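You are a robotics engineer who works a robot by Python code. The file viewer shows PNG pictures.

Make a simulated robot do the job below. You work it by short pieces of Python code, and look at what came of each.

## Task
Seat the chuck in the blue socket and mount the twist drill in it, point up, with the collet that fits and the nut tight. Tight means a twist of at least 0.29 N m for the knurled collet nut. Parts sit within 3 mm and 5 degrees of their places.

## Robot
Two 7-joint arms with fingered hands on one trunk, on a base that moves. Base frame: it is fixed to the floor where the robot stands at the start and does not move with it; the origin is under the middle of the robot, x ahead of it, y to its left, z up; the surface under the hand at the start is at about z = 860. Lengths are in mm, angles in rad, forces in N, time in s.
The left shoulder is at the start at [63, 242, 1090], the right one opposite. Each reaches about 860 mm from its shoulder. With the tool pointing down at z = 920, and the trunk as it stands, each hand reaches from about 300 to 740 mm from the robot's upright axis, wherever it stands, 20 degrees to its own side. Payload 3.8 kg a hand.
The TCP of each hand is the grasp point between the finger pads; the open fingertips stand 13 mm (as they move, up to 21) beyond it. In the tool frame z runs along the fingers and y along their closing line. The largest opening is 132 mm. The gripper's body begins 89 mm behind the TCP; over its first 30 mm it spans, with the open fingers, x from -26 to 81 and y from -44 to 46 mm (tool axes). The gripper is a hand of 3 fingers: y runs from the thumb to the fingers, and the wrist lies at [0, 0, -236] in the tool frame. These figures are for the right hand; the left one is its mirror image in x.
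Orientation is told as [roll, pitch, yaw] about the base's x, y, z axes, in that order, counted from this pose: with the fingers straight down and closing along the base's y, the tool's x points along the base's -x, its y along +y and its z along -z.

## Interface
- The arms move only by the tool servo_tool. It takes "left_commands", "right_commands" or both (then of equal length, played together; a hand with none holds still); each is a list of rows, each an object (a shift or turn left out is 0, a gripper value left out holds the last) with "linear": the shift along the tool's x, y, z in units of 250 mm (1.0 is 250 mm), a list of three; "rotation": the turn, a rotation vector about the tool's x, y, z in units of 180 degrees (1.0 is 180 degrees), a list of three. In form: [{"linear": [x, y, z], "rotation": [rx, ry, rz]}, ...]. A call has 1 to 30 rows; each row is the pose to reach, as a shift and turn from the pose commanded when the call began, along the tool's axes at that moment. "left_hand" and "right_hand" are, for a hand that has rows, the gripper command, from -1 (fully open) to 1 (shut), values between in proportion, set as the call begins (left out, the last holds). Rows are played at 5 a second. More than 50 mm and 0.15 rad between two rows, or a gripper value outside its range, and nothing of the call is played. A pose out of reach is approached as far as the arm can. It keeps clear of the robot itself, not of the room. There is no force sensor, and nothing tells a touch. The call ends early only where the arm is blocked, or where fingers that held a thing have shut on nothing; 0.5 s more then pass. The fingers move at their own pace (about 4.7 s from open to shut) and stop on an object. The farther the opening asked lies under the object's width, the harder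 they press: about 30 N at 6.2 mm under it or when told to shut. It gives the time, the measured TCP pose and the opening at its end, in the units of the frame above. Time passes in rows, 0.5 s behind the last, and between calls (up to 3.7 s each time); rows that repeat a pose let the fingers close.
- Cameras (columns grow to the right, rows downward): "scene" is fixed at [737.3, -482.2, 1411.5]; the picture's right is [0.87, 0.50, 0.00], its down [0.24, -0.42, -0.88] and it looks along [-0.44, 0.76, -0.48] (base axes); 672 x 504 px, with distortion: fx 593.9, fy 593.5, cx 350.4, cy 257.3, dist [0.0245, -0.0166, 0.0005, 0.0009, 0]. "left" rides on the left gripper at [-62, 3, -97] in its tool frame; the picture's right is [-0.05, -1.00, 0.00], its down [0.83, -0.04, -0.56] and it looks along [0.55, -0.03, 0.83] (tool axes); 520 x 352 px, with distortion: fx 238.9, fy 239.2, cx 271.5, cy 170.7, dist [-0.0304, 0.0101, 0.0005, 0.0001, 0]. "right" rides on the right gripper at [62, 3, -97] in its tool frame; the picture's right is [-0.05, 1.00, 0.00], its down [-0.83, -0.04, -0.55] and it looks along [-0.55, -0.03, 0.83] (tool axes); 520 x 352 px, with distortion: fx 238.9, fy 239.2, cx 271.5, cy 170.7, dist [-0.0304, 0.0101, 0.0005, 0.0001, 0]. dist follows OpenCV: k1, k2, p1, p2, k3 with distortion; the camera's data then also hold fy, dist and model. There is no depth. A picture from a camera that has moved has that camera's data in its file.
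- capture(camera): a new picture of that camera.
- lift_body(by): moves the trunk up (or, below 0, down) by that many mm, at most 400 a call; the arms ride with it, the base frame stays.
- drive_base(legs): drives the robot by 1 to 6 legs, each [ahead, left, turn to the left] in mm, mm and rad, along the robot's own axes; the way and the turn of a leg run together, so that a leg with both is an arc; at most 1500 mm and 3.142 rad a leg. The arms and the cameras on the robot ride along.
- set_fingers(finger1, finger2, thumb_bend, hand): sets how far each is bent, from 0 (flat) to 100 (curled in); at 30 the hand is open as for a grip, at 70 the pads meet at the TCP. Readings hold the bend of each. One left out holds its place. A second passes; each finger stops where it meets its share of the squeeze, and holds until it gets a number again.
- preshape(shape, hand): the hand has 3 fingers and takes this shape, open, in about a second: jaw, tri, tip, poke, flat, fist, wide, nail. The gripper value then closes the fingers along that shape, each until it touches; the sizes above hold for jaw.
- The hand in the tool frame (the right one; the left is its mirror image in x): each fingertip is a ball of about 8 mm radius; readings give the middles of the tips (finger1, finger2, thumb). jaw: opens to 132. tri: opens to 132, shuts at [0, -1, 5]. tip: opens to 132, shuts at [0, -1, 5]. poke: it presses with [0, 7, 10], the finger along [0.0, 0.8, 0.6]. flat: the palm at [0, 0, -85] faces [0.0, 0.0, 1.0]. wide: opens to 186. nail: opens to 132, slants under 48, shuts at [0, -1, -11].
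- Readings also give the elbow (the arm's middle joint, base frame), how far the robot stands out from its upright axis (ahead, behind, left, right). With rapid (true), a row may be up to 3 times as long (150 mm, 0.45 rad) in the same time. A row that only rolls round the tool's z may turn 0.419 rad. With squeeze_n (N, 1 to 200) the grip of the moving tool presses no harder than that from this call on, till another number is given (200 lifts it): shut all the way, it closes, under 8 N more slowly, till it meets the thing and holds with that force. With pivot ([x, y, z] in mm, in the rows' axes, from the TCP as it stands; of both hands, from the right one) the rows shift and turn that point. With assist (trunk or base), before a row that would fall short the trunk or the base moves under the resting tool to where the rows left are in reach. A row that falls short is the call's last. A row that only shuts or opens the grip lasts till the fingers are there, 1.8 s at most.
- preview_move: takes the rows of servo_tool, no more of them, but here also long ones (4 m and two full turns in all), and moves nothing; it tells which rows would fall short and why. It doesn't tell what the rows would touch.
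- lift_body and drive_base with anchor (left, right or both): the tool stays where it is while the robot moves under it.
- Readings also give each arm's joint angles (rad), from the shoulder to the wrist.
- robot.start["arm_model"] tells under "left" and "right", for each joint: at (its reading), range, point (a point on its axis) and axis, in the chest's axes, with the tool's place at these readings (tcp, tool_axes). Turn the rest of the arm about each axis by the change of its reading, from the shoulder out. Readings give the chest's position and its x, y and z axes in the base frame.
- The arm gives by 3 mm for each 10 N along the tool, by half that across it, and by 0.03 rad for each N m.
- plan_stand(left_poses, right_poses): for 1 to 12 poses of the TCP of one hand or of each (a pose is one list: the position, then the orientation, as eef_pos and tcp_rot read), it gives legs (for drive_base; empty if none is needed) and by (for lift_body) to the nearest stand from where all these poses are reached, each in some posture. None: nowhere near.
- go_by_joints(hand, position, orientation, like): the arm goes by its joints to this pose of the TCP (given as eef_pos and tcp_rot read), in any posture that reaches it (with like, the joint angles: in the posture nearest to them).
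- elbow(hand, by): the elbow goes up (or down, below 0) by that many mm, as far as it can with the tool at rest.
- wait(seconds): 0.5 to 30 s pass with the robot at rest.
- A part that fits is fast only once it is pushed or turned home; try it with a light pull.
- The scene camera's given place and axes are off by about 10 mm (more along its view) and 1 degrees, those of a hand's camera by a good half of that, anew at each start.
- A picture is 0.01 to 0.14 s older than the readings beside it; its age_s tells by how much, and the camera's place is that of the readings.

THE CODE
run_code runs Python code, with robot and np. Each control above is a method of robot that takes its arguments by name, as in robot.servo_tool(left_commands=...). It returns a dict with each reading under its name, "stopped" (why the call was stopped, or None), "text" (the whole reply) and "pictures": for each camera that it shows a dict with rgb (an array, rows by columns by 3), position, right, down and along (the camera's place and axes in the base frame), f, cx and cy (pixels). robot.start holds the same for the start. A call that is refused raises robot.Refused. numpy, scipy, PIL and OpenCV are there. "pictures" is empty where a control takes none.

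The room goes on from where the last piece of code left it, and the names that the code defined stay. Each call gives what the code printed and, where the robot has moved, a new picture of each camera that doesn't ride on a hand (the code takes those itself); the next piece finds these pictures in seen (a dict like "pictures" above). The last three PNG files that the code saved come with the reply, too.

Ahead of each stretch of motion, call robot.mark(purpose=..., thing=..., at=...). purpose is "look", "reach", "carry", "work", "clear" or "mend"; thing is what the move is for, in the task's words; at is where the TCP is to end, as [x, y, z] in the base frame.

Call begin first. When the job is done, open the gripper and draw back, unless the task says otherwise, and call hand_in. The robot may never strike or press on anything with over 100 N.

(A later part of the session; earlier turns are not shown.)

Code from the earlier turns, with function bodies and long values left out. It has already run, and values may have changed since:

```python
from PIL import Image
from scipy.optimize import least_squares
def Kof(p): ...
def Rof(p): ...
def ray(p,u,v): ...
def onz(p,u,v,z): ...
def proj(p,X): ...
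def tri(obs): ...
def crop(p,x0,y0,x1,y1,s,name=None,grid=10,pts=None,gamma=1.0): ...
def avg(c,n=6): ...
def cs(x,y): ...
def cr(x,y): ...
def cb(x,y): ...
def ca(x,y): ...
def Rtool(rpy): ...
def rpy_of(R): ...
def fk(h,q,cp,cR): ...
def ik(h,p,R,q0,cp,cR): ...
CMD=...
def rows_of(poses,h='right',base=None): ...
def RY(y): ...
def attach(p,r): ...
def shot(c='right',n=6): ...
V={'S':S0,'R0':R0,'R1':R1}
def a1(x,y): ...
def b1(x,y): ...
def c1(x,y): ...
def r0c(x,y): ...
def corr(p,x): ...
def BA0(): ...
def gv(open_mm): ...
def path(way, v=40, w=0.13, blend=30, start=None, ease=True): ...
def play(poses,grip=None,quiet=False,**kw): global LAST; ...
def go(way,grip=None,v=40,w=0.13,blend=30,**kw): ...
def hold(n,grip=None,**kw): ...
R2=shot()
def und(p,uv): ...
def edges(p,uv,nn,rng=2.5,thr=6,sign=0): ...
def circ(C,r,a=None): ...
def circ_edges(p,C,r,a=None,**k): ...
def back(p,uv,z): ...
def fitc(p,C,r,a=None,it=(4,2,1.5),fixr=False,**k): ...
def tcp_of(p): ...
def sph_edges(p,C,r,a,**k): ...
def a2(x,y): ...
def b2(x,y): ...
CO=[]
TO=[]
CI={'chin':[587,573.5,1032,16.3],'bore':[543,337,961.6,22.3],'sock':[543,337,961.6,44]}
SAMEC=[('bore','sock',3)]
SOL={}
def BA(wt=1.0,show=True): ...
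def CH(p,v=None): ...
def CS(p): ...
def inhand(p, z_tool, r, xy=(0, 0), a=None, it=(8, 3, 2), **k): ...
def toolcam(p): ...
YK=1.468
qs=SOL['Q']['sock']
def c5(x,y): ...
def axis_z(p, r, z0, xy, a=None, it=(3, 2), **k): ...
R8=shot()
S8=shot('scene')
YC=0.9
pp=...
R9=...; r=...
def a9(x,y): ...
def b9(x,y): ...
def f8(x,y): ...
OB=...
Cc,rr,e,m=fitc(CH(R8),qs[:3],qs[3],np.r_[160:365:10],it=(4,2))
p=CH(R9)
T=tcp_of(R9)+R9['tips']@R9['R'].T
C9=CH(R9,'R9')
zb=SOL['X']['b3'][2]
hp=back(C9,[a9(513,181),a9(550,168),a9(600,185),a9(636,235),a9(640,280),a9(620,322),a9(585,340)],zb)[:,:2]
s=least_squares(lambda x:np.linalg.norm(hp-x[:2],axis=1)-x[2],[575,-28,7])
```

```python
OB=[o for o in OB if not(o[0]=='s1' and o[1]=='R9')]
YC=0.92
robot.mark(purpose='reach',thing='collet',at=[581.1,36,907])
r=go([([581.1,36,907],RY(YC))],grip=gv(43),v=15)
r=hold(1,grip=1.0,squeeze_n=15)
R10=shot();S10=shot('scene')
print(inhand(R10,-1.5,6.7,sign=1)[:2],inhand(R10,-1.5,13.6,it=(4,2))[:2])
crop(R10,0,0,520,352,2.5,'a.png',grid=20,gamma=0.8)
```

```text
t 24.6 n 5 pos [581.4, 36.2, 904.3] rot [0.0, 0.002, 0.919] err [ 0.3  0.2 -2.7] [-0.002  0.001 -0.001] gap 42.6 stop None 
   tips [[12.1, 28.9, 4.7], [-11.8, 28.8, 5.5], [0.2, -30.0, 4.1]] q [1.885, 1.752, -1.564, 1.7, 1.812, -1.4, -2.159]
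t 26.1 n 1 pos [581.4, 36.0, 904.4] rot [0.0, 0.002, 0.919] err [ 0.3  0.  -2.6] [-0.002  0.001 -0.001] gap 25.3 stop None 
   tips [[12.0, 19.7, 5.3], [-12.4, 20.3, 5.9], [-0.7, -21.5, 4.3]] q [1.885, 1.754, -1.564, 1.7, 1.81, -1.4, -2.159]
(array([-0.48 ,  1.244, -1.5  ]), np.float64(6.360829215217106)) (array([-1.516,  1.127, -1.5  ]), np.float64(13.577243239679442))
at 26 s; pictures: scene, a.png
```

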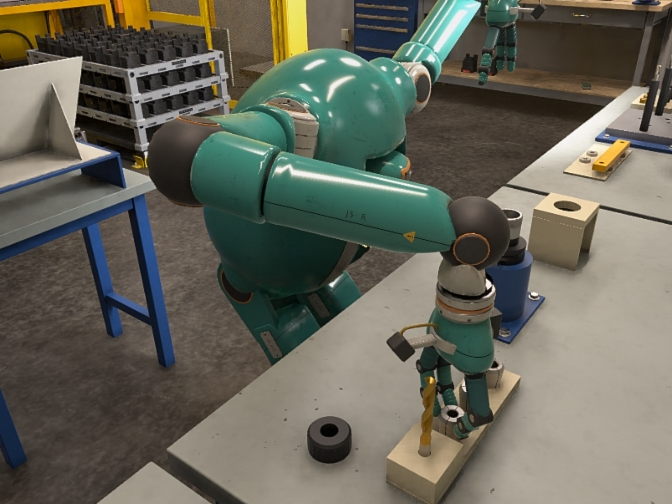

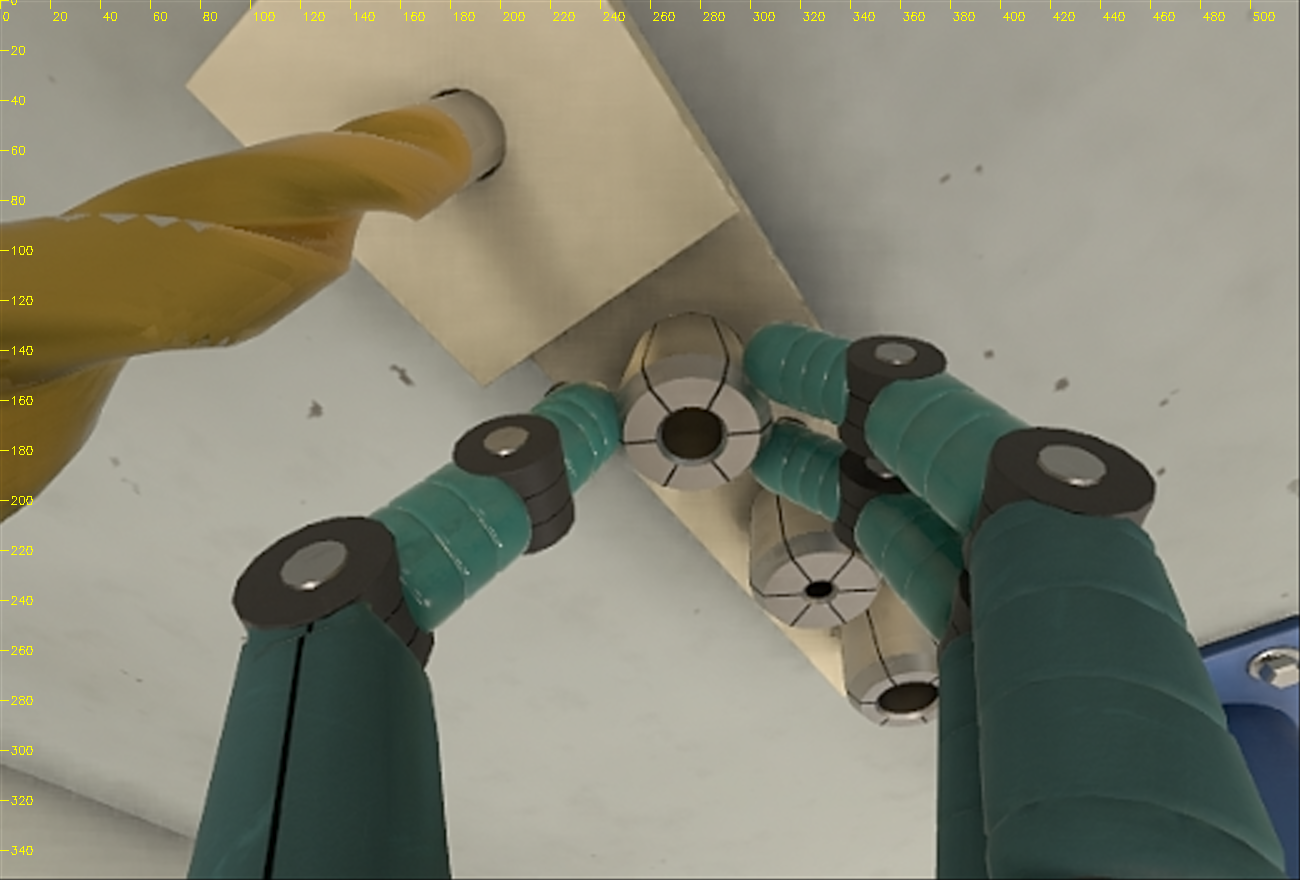

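```python
robot.mark(purpose='carry',thing='collet',at=[541.9,336.3,1048])
Y2=1.3
pp=path([([581.1,36,925],RY(YC))],v=8,ease=False)
pp+=path([([581.1,36,1010],RY(YC)),([548,290,1115],RY(Y2-0.03)),([541.9,336.3,1112],RY(Y2)),([541.9,336.3,1082],RY(Y2))],v=34,blend=25,start=pp[-1])
print(robot.preview_move(right_commands=rows_of(pp))['text'])
r=play(pp)
R11=shot();S11=shot('scene')
print(inhand(R11,-1.5,6.7,sign=1)[:2],inhand(R11,-1.5,13.6,it=(4,2))[:2])
crop(R11,180,60,370,220,6,'a.png',gamma=0.7)
crop(S11,465,150,555,250,9,'b.png',gamma=0.7)
```

```text
every row is in reach
right fingertips at the last pose, as now bent (base frame): [[520.0, 329.0, 1075.0], [525.0, 352.0, 1075.0], [563.0, 330.0, 1076.0]]
t 30.4 n 18 pos [542.3, 336.0, 1081.4] rot [-0.002, -0.002, 1.306] err [ 0.4 -0.3 -0.6] [ 0.001 -0.002  0.006] gap 25.0 stop None 
   tips [[11.9, 19.2, 5.5], [-12.4, 20.3, 5.9], [-0.7, -21.5, 4.3]] q [2.313, 1.253, -1.314, 1.89, 2.065, -1.744, -1.674]
(array([-1.683,  1.437, -1.5  ]), np.float64(7.079161840510984)) (array([-1.55,  1.37, -1.5 ]), np.float64(13.437071287572566))
at 30 s; pictures: scene, a.png, b.png
```

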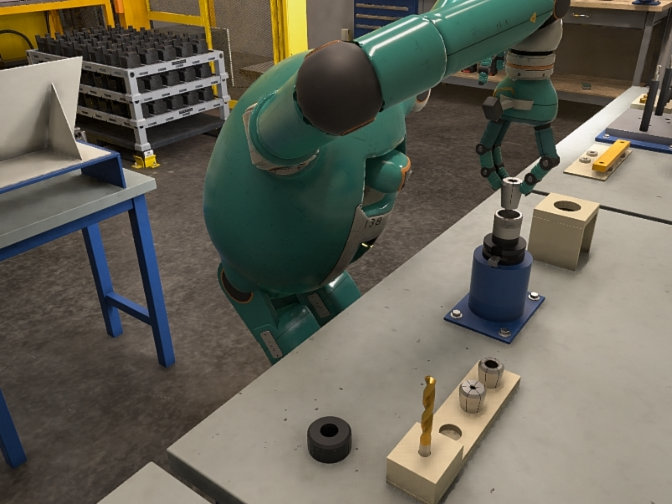

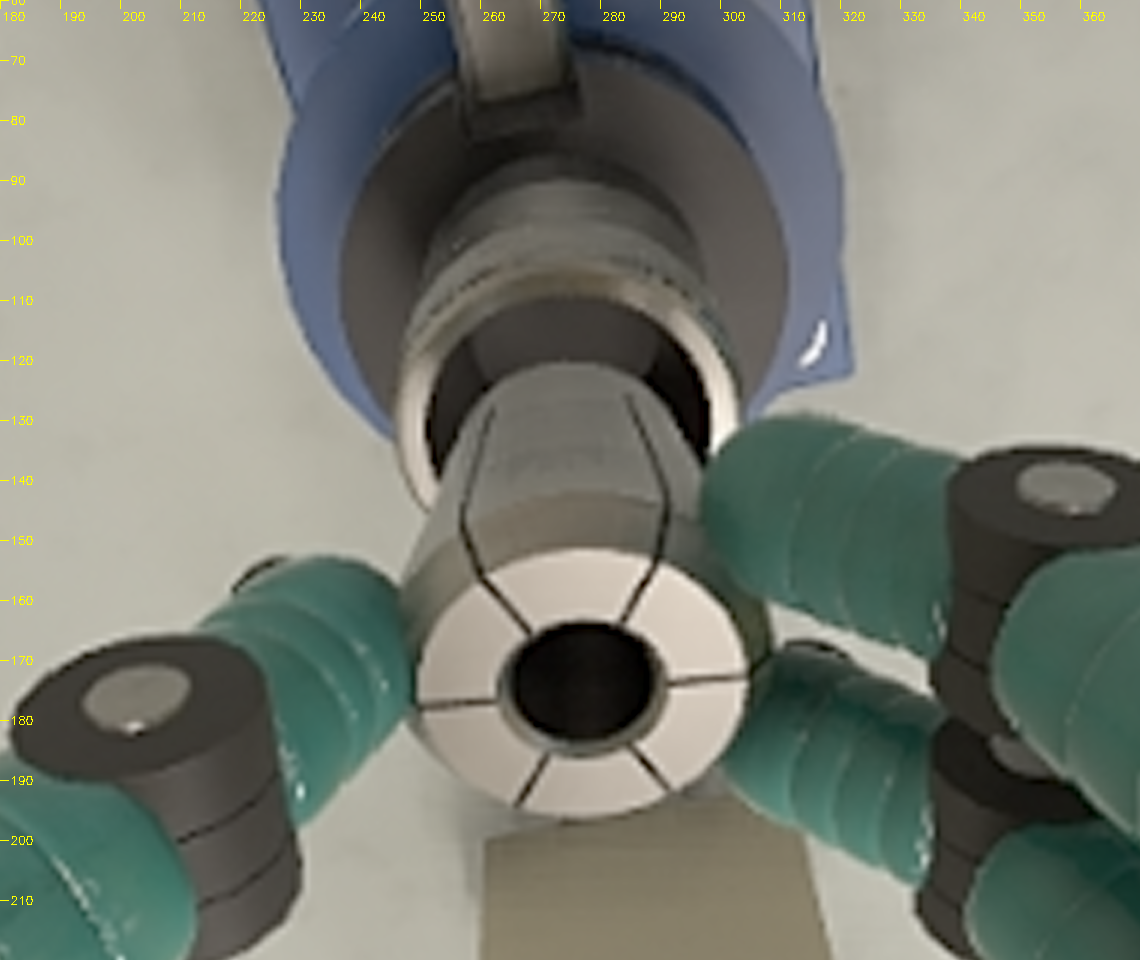

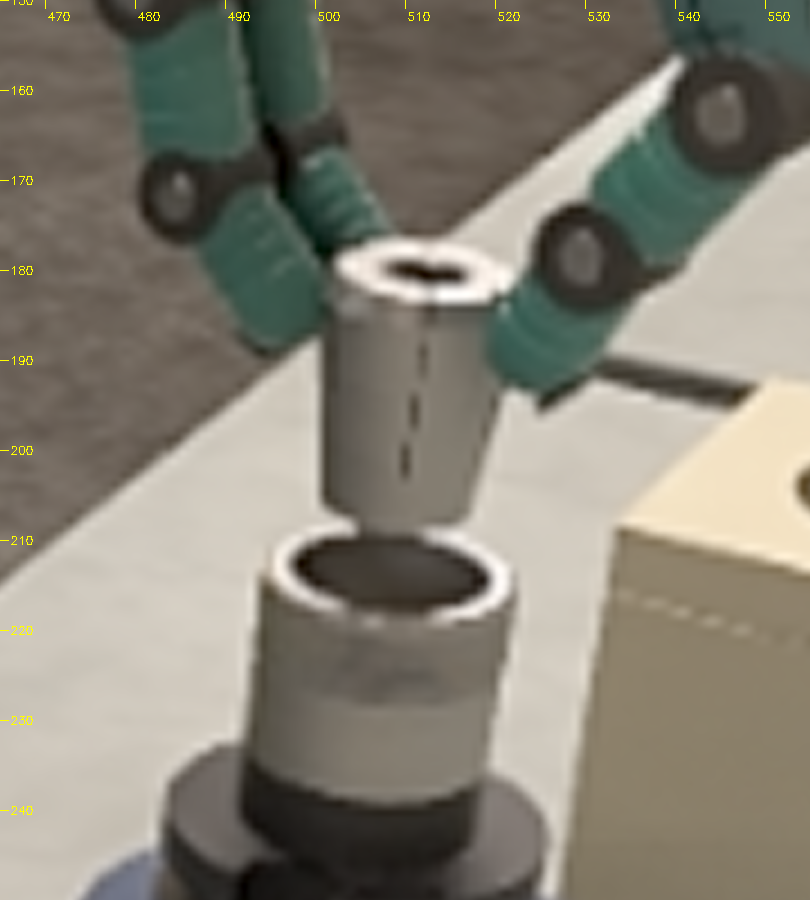

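```python
print(inhand(R11,48.5,16.3,xy=(-1.5,1.3),a=np.r_[-100:105:10],it=(3,2),sign=1)[:2])
r=go([([541.9,336.3,1047.5],RY(Y2))],v=10)
R12=shot();S12=shot('scene')
print(inhand(R12,-1.5,13.6,it=(4,2))[:2],inhand(R12,14,16.3,xy=(-1.5,1.3),a=np.r_[-50:35:5],it=(3,2),sign=1,fixr=True)[:2])
if not r['stopped']:
    robot.mark(purpose='clear',thing='collet',at=[541.9,336.3,1085])
    r=hold(1,grip=gv(40))
    R13=shot();S13=shot('scene')
    crop(R13,180,60,370,220,6,'a.png',gamma=0.7)
    Image.fromarray(np.hstack([crop(s,470,170,550,260,9,gamma=0.7) for s in (S12,S13)])).save('b.png')
```

```text
(array([-1.079,  0.894, 48.5  ]), np.float64(16.10292108510794))
t 31.7 n 5 pos [543.3, 336.1, 1045.0] rot [-0.001, 0.001, 1.301] err [ 1.4 -0.2 -2.5] [-0.001 -0.001  0.001] gap 25.0 stop None 
   tips [[11.9, 19.2, 5.5], [-12.4, 20.3, 5.9], [-0.7, -21.5, 4.3]] q [2.243, 1.258, -1.325, 1.951, 2.011, -1.679, -1.653]
(array([-1.631,  1.319, -1.5  ]), np.float64(13.51169275216374)) (array([-0.869,  3.743, 14.   ]), 16.3)
t 32.9 n 1 pos [543.2, 336.1, 1045.7] rot [-0.001, 0.001, 1.301] err [ 1.3 -0.2 -1.8] [-0.001 -0.001  0.001] gap 39.5 stop None 
   tips [[11.9, 27.7, 4.4], [-12.5, 27.5, 5.3], [0.4, -28.8, 4.3]] q [2.243, 1.258, -1.325, 1.951, 2.011, -1.679, -1.653]
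at 33 s; pictures: scene, a.png, b.png
```

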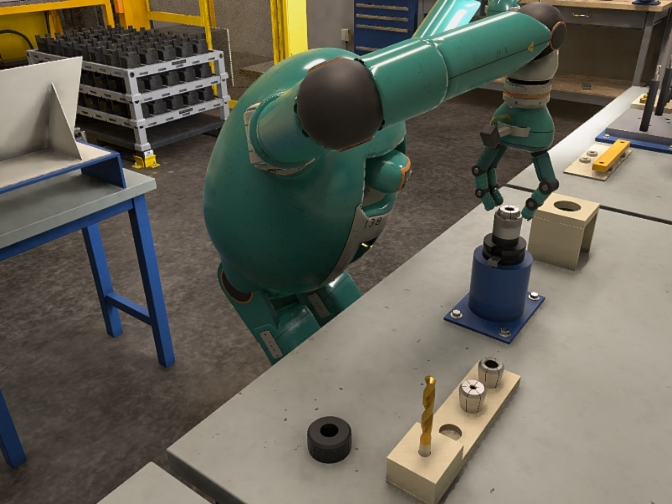

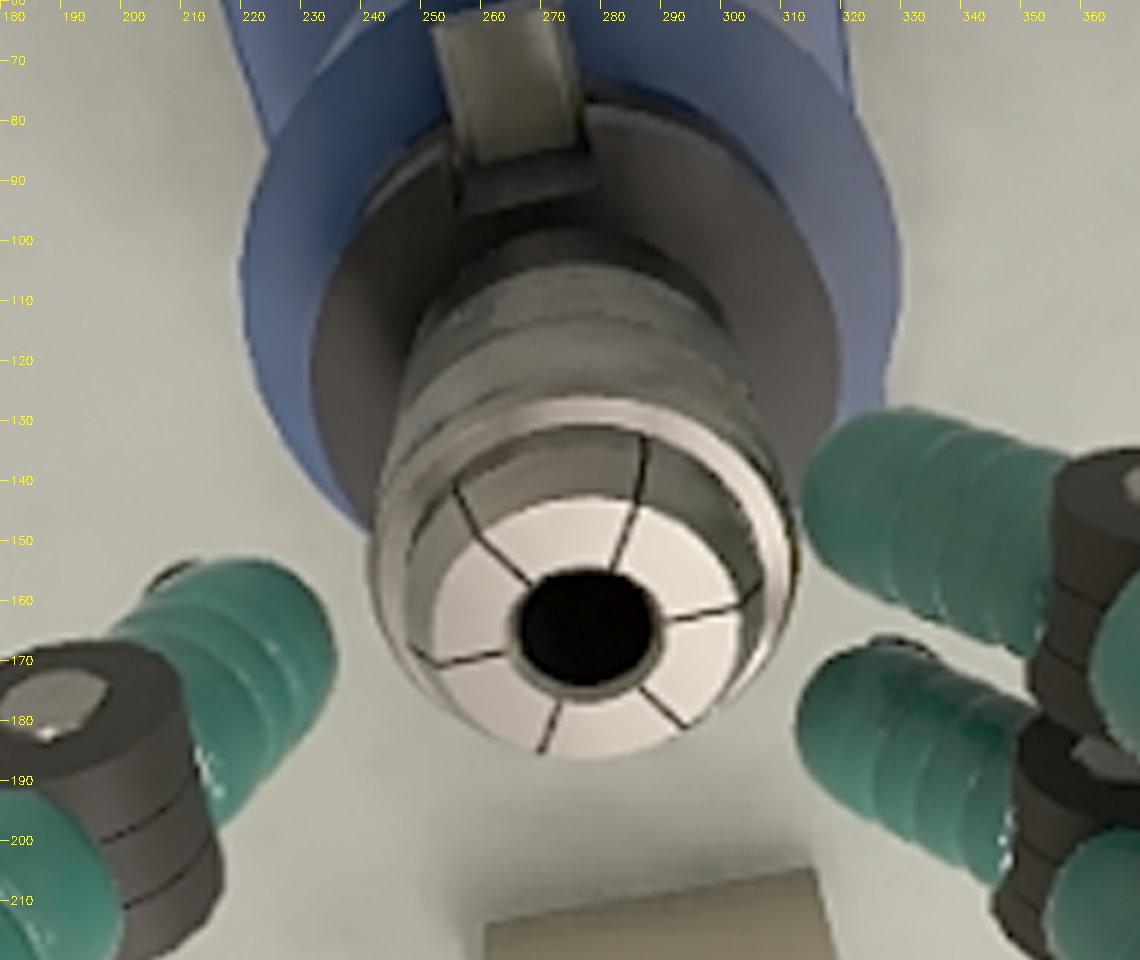

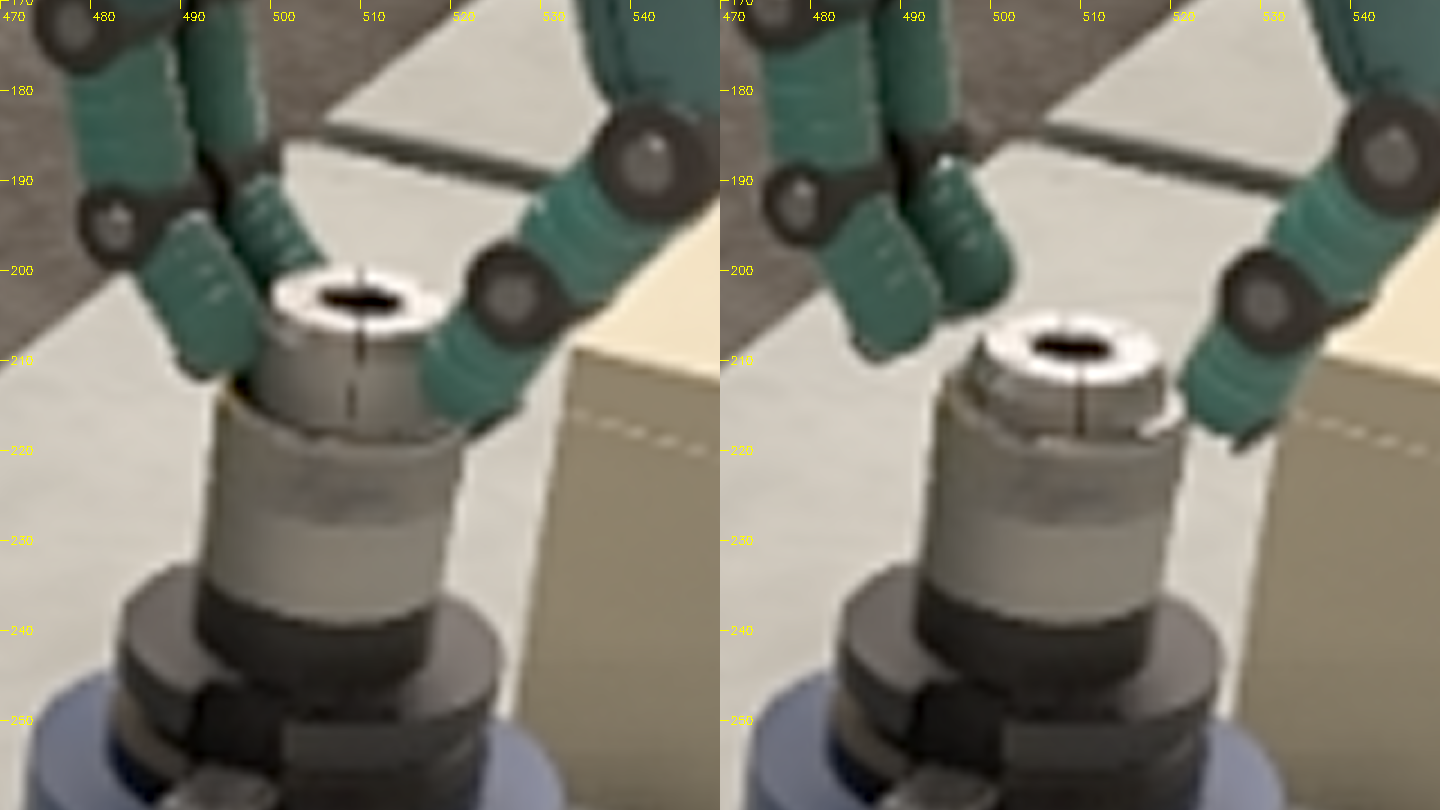

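```python
AX=SOL['Q']['sock'][:2]
print('collet top',axis_z(CS(S13),6,1039.5,AX,sign=1,it=(1.5,1.2)),inhand(R13,6.5,13.6,xy=(-1.5,1.3),it=(4,2))[:2])
C2=CH(R2,'R2');cc=SOL['Q']['chin']
for z in [1000,995,990,985]:
    q=back(C2,[a2(525,806),a2(412,722),a2(445,775),a2(610,768),a2(643,712)],z);print(z,np.linalg.norm(q[:,:2]-cc[:2],axis=1))
YN=1.4
NP=np.array([458.8+1.0,-40.4-0.2])
robot.mark(purpose='reach',thing='collet nut',at=[*NP,883])
pp=path([([541.9,336.3,1085],RY(Y2)),([462,0,1010],RY(YN)),([*NP,965],RY(YN)),([*NP,920],RY(YN))],v=40,blend=20)
pv=robot.preview_move(right_commands=rows_of(pp));print(pv['text'])
if 'every row' in pv['text']:
    r=play(pp,grip=gv(64))
    R14=shot();S14=shot('scene')
    Cn,rr,e,m=fitc(CH(R14),[458.8,-40.4,887.8],10,it=(5,3,2));print(Cn,rr,m,tcp_of(R14))
    crop(R14,190,60,360,200,7,'a.png',gamma=0.5,pts=e)
```

```text
collet top (array([ 540.523,  337.189, 1040.46 ]), np.float64(6.427749857120874)) (array([-1.292,  1.836,  6.5  ]), np.float64(13.363539722362882))
1000 [12.154 11.814 11.866 12.04  12.464]
995 [14.473 12.676 13.651 13.805 13.311]
990 [16.792 13.79  15.546 15.684 14.401]
985 [19.11  15.1   17.517 17.641 15.684]
every row is in reach
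right fingertips at the last pose, as now bent (base frame): [[431.0, -49.0, 913.0], [435.0, -25.0, 913.0], [488.0, -46.0, 914.0]]
t 36.2 n 14 pos [460.9, -42.5, 916.3] rot [0.0, -0.001, 1.401] err [ 1.1 -1.9 -3.7] [ 0.001 -0.     0.001] gap 63.3 stop None 
   tips [[12.6, 39.7, 5.1], [-12.2, 40.1, 4.6], [-0.2, -41.3, 4.1]] q [1.89, 2.161, -1.632, 1.899, 1.824, -1.393, -2.859]
[459.786 -39.594 887.8  ] 10.81175024041776 0.06617361372429009 [459.95  -41.003 916.962]
at 36 s; pictures: scene, a.png
```

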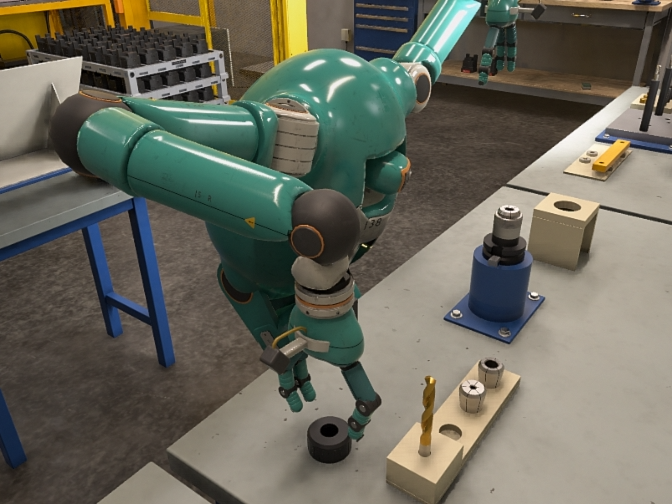

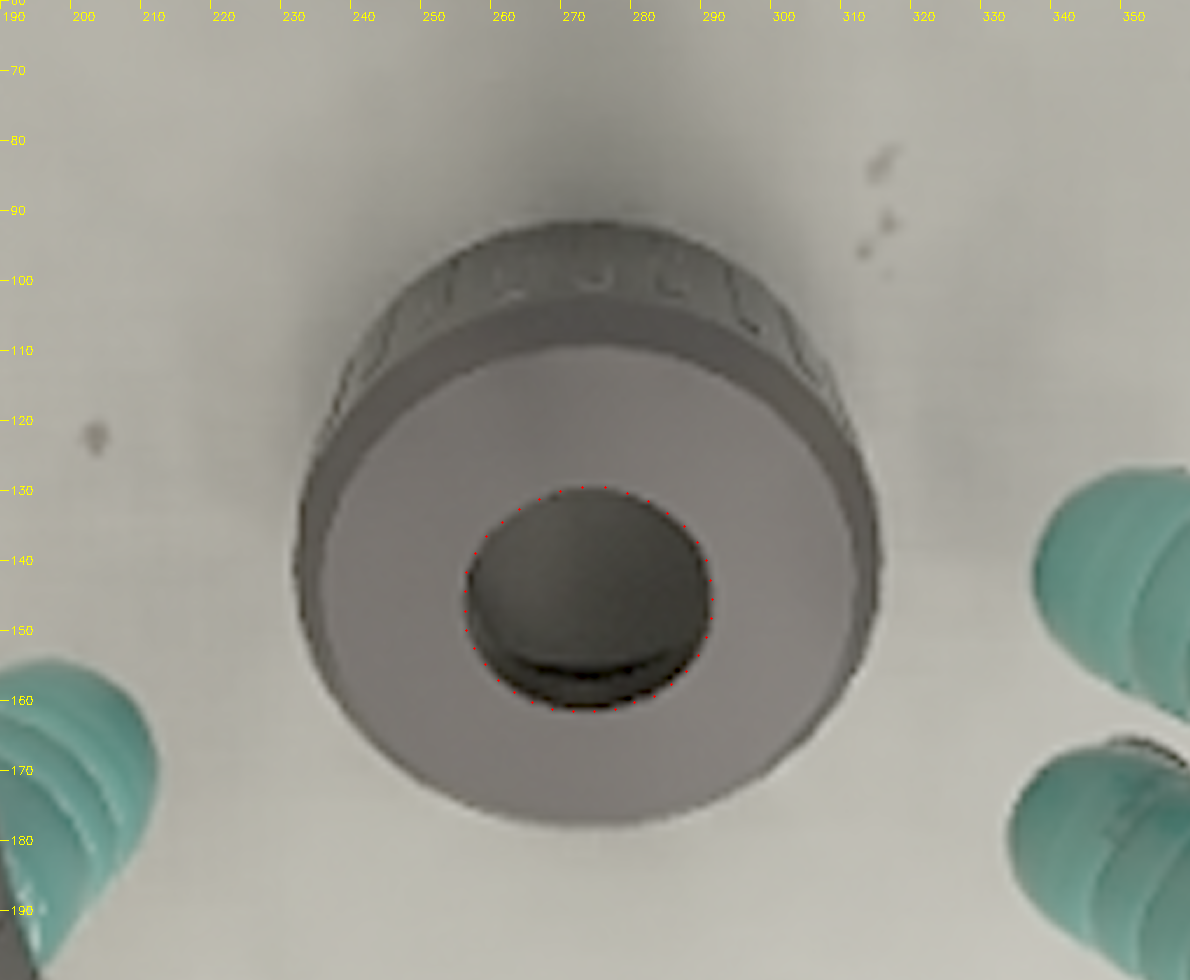

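```python
C14=CH(R14)
def a14(x,y): return (190+x/7,60+y/7)
print('topface',fitc(C14,Cn,23,np.r_[170:360:10],it=(3,2))[:2])
for z in [884,883,882,881,880]: print(z,np.linalg.norm(back(C14,[a14(583,664),a14(583,678)],z)[:,:2]-Cn[:2],axis=1))
for z in [860,862,864]: print(z,np.linalg.norm(back(C14,[a14(583,219)],z)[:,:2]-Cn[:2],axis=1))
robot.mark(purpose='reach',thing='collet nut',at=[460.5,-40.6,884])
r=go([([460.5,-40.6,884],RY(YN))],grip=gv(59),v=15)
r=hold(1,grip=1.0,squeeze_n=12)
R15=shot();S15=shot('scene')
print(inhand(R15,-5,10.8,xy=(-1.5,1.3),it=(5,3,2))[:2])
crop(R15,130,60,420,260,4,'a.png',gamma=0.6)
```

```text
topface (array([459.84 , -39.603, 887.8  ]), np.float64(22.897622893062273))
884 [8.036 9.5  ]
883 [ 8.604 10.079]
882 [ 9.172 10.658]
881 [ 9.74  11.238]
880 [10.309 11.817]
860 [25.33]
862 [25.866]
864 [26.402]
t 37.2 n 4 pos [461.9, -42.9, 881.6] rot [0.0, -0.001, 1.4] err [ 1.4 -2.3 -2.4] [ 0.001 -0.    -0.   ] gap 58.9 stop None 
   tips [[11.5, 36.9, 4.9], [-12.5, 37.7, 5.1], [-0.3, -39.3, 3.7]] q [1.838, 2.133, -1.691, 1.906, 1.803, -1.279, -2.85]
t 38.5 n 1 pos [461.8, -42.7, 881.6] rot [0.0, -0.001, 1.401] err [ 1.3 -2.1 -2.4] [ 0.001 -0.     0.001] gap 43.9 stop None 
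   tips [[11.9, 30.3, 4.8], [-11.9, 29.9, 5.4], [0.1, -31.1, 4.0]] q [1.838, 2.133, -1.691, 1.908, 1.803, -1.279, -2.85]
(array([-0.292,  1.295, -5.   ]), np.float64(10.814839471655514))
at 39 s; pictures: scene, a.png
```

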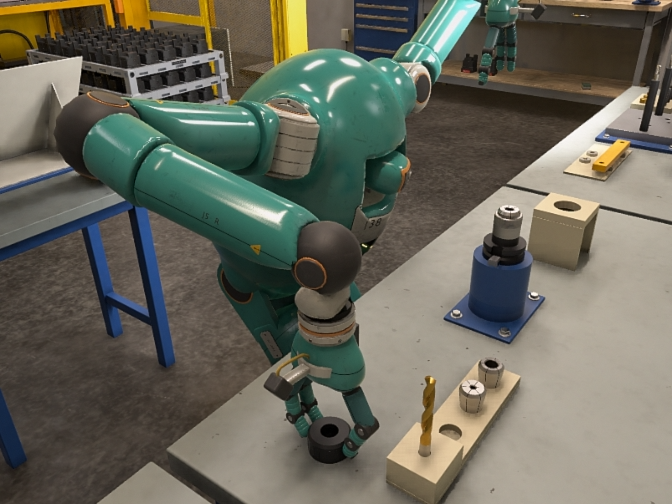

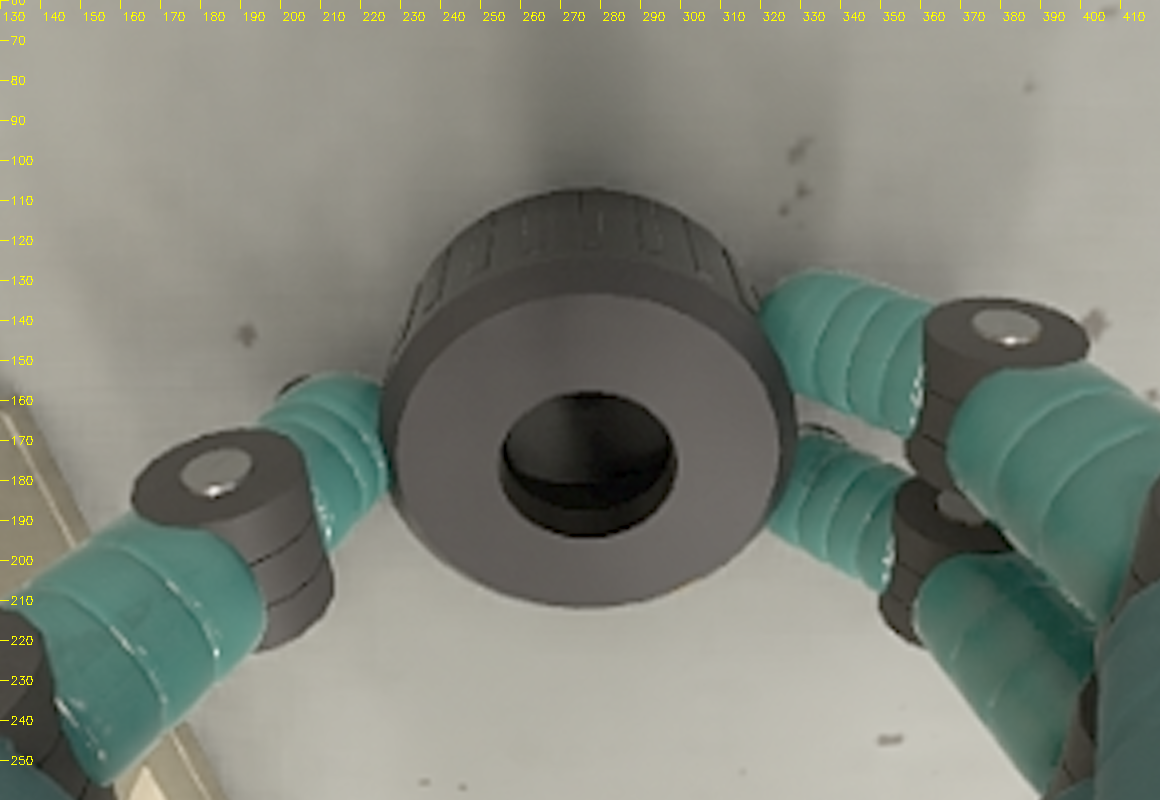

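```python
AXC=np.array([540.9,337.8]);OFFN=np.array([-0.3,1.3,0])
def onax(z,yaw,off=None):
    R=RY(yaw);o=R@(OFFN if off is None else off);return (np.array([AXC[0]-o[0],AXC[1]-o[1],z]),R)
Y3=2.5
robot.mark(purpose='carry',thing='collet nut',at=list(onax(1050,Y3)[0]))
pp=path([([460.5,-40.6,945],RY(YN)),([500,160,1050],RY(1.85)),([536,300,1100],RY(Y3-0.12)),onax(1098,Y3-0.03),onax(1069,Y3)],v=34,blend=22)
pv=robot.preview_move(right_commands=rows_of(pp));print(pv['text'])
if 'every row' in pv['text']:
    r=play(pp)
    R16=shot();S16=shot('scene')
    print('nut',inhand(R16,-5,10.8,xy=(-.3,1.3),it=(5,3,2))[:2],inhand(R16,-5,22.9,xy=(-.3,1.3),a=np.r_[-80:85:10],it=(4,2))[:2])
    print('sock',inhand(R16,1068-962.3,43.87,xy=(-.3,1.3),a=np.r_[-110:115:10],it=(4,2))[:2],'flange',inhand(R16,1068-987.3,31.5,xy=(-.3,1.3),a=np.r_[-100:105:10],it=(3,2))[:2])
    crop(R16,160,30,400,230,5,'a.png',gamma=0.6)
    crop(S16,465,150,555,250,9,'b.png',gamma=0.7)
```

```text
every row is in reach
right fingertips at the last pose, as now bent (base frame): [[534.0, 306.0, 1062.0], [515.0, 321.0, 1062.0], [561.0, 363.0, 1063.0]]
t 42.4 n 17 pos [544.1, 338.6, 1066.4] rot [0.004, -0.001, 2.496] err [ 2.2 -0.1 -2.6] [-0.003  0.003 -0.004] gap 43.5 stop None 
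   tips [[11.4, 31.2, 4.6], [-11.9, 29.9, 5.4], [0.1, -31.1, 4.0]] q [2.258, 1.236, -1.281, 1.906, 2.035, -1.74, -2.845]
nut (array([-0.146,  1.366, -5.   ]), np.float64(10.80890613345519)) (array([-0.188,  1.362, -5.   ]), np.float64(22.82760378072948))
sock (array([ -0.518,   1.268, 105.7  ]), np.float64(43.74798610168041)) flange (array([ 0.73,  1.02, 80.7 ]), np.float64(31.257745840675874))
at 42 s; pictures: scene, a.png, b.png
```

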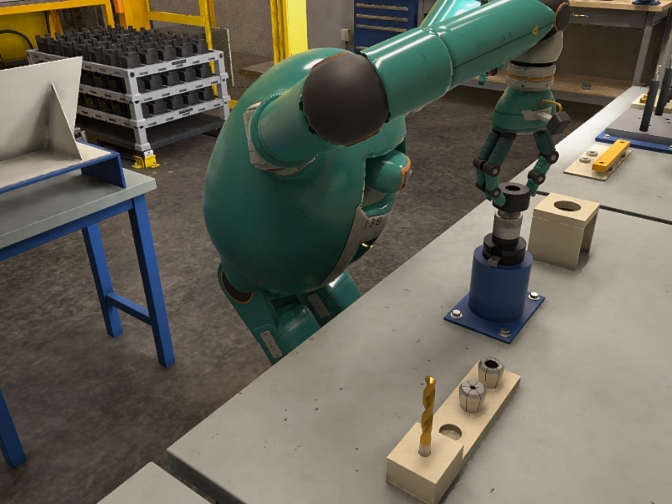

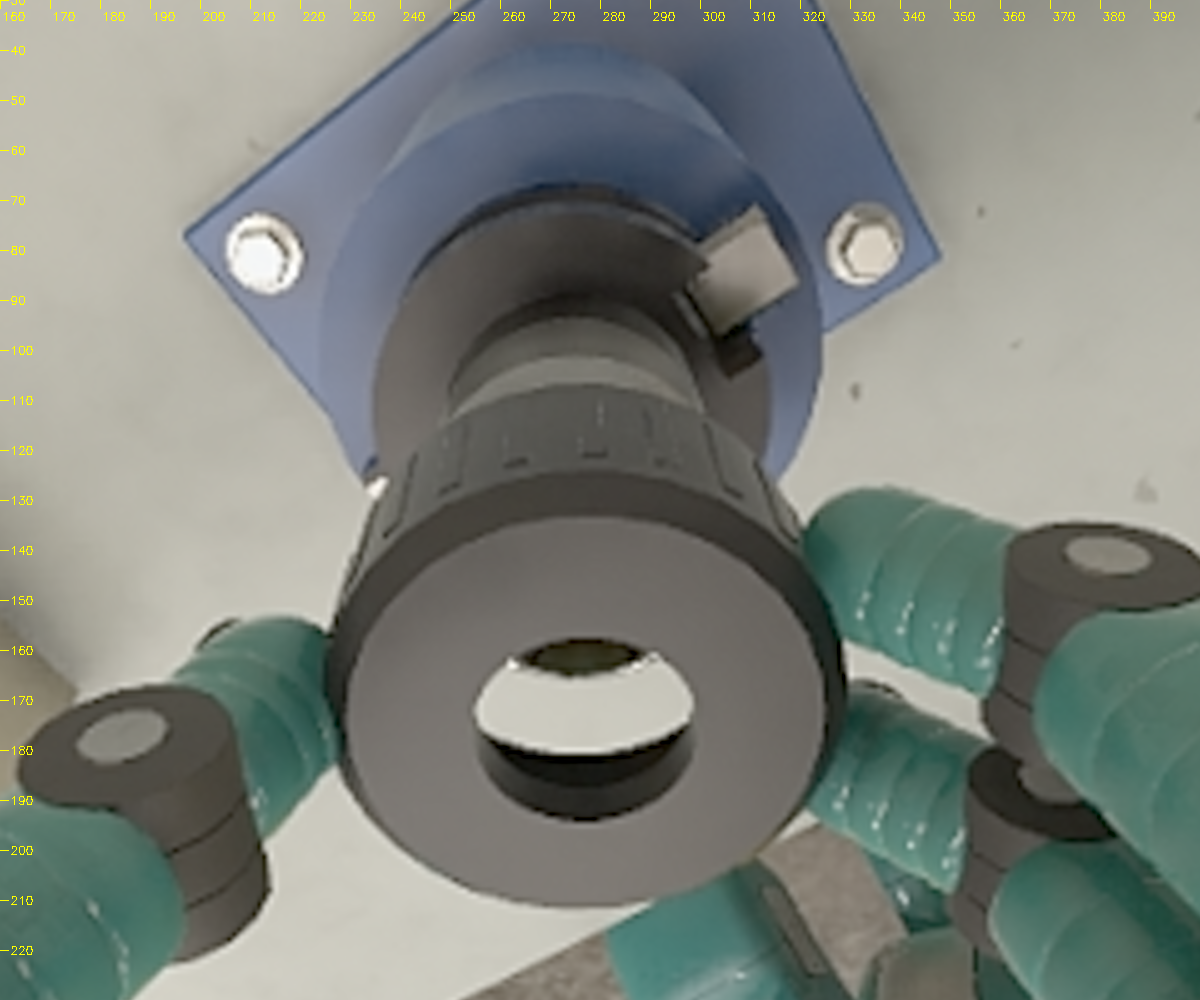

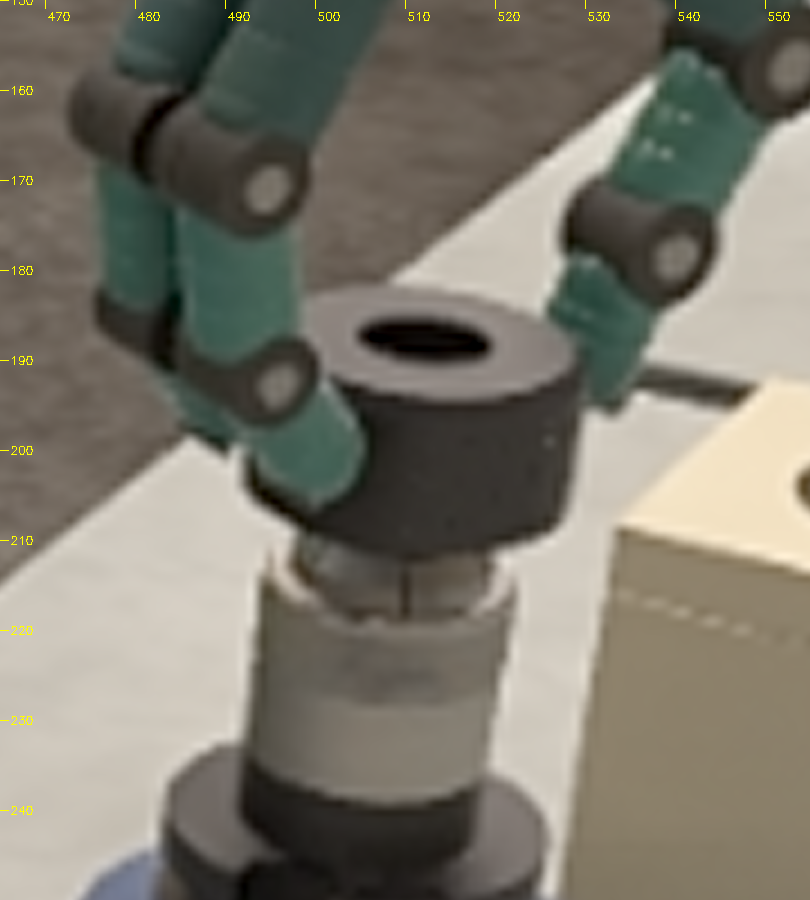

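```python
def nutz(S,z0):
    X,rr=axis_z(CS(S),10.5,z0,AX,sign=1,it=(2,1.5));return X.round(2),round(rr,2)
def look(z0,tag=''):
    Rr=shot();Ss=shot('scene')
    a=inhand(Rr,-5,22.85,xy=(-.3,1.3),a=np.r_[-70:75:10],it=(5,3,2));b=inhand(Rr,-5,10.8,xy=a[0][:2],it=(3,2))
    print(tag,'nut top',nutz(Ss,z0),'inhand',a[0],round(a[1],2),b[0],round(b[1],2),'tcp',tcp_of(Rr).round(1))
    return Rr,Ss
print(nutz(S16,1073))
r=go([onax(1049,Y3)],v=6)
R17,S17=look(1054)
crop(R17,160,30,400,230,5,'a.png',gamma=0.6)
crop(S17,465,160,555,260,9,'b.png',gamma=0.7)
```

```text
(array([ 540.71,  337.23, 1073.34]), np.float64(10.31))
t 43.7 n 5 pos [542.9, 338.7, 1047.7] rot [0.002, 0.0, 2.505] err [ 1.   0.  -1.3] [-0.002  0.001  0.005] gap 43.5 stop None 
   tips [[11.4, 31.2, 4.6], [-11.9, 29.9, 5.4], [0.1, -31.1, 4.0]] q [2.218, 1.243, -1.285, 1.943, 2.004, -1.703, -2.843]
 nut top (array([ 540.34,  337.15, 1053.53]), np.float64(10.46)) inhand [-0.236  1.332 -5.   ] 22.88 [-0.156  1.316 -5.   ] 10.78 tcp [ 543.6  337.5 1048.7]
at 44 s; pictures: scene, a.png, b.png
```

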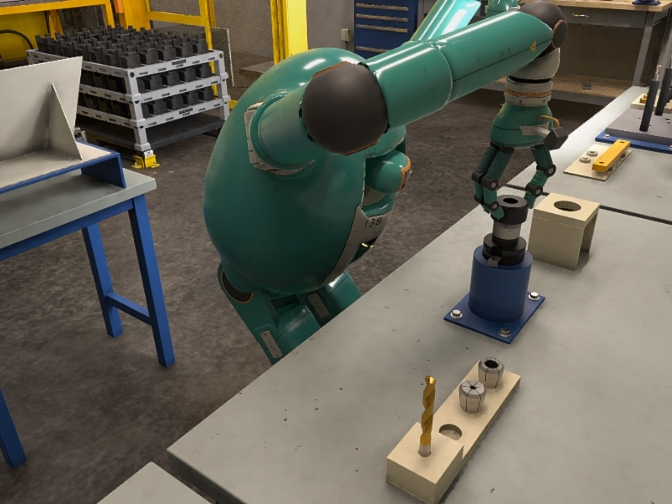

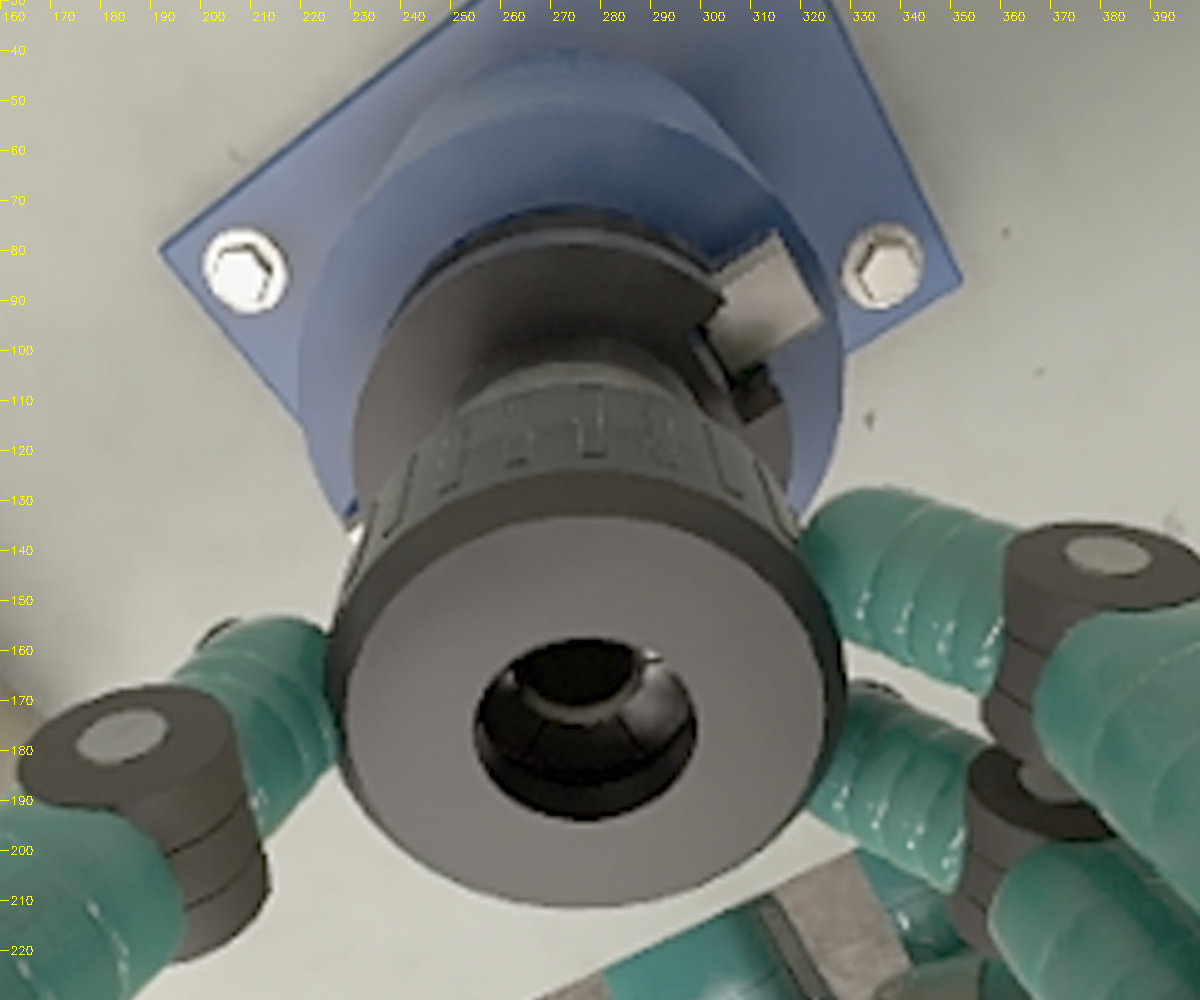

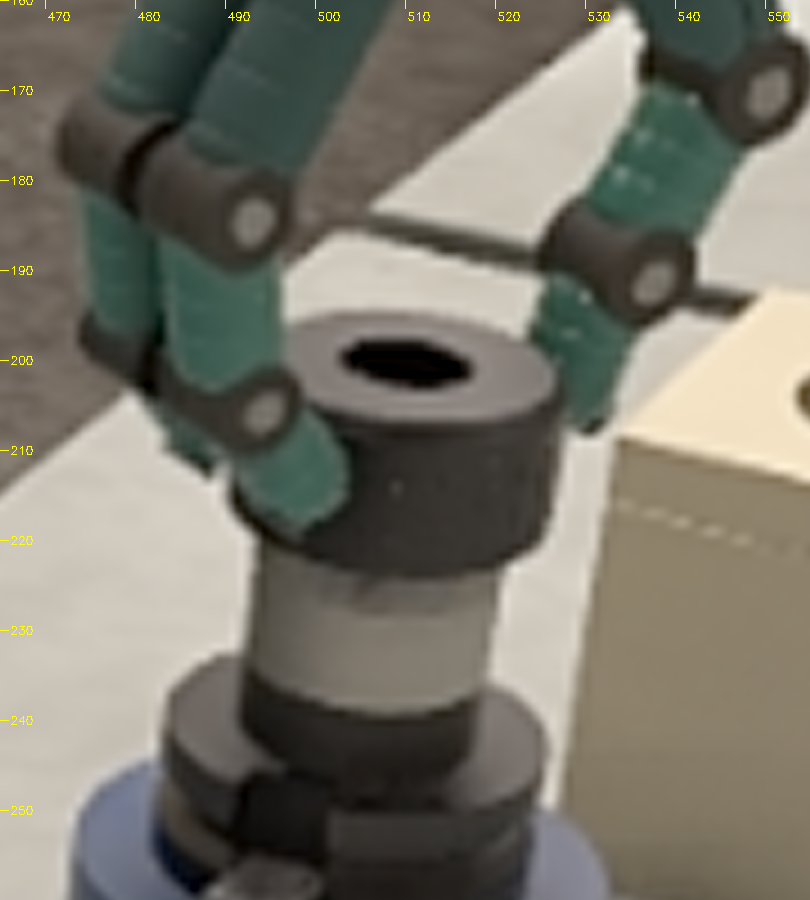

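```python
r=go([onax(1044,Y3)],v=3)
R18,S18=look(1050)
crop(R18,160,30,400,230,5,'a.png',gamma=0.6)
crop(S18,465,160,555,260,9,'b.png',gamma=0.7)
```

```text
t 44.6 n 4 pos [544.6, 336.6, 1046.1] rot [0.0, 0.001, 2.504] err [ 2.7 -2.1  2.1] [-0.001 -0.001  0.004] gap 43.3 stop None 
   tips [[11.5, 30.2, 4.7], [-11.9, 29.9, 5.4], [0.1, -31.1, 4.0]] q [2.211, 1.244, -1.283, 1.95, 1.998, -1.698, -2.841]
 nut top (array([ 540.41,  337.16, 1052.12]), np.float64(10.33)) inhand [-0.567  1.129 -5.   ] 22.98 [-0.609  1.084 -5.   ] 10.84 tcp [ 542.9  338.1 1045.8]
at 45 s; pictures: scene, a.png, b.png
```

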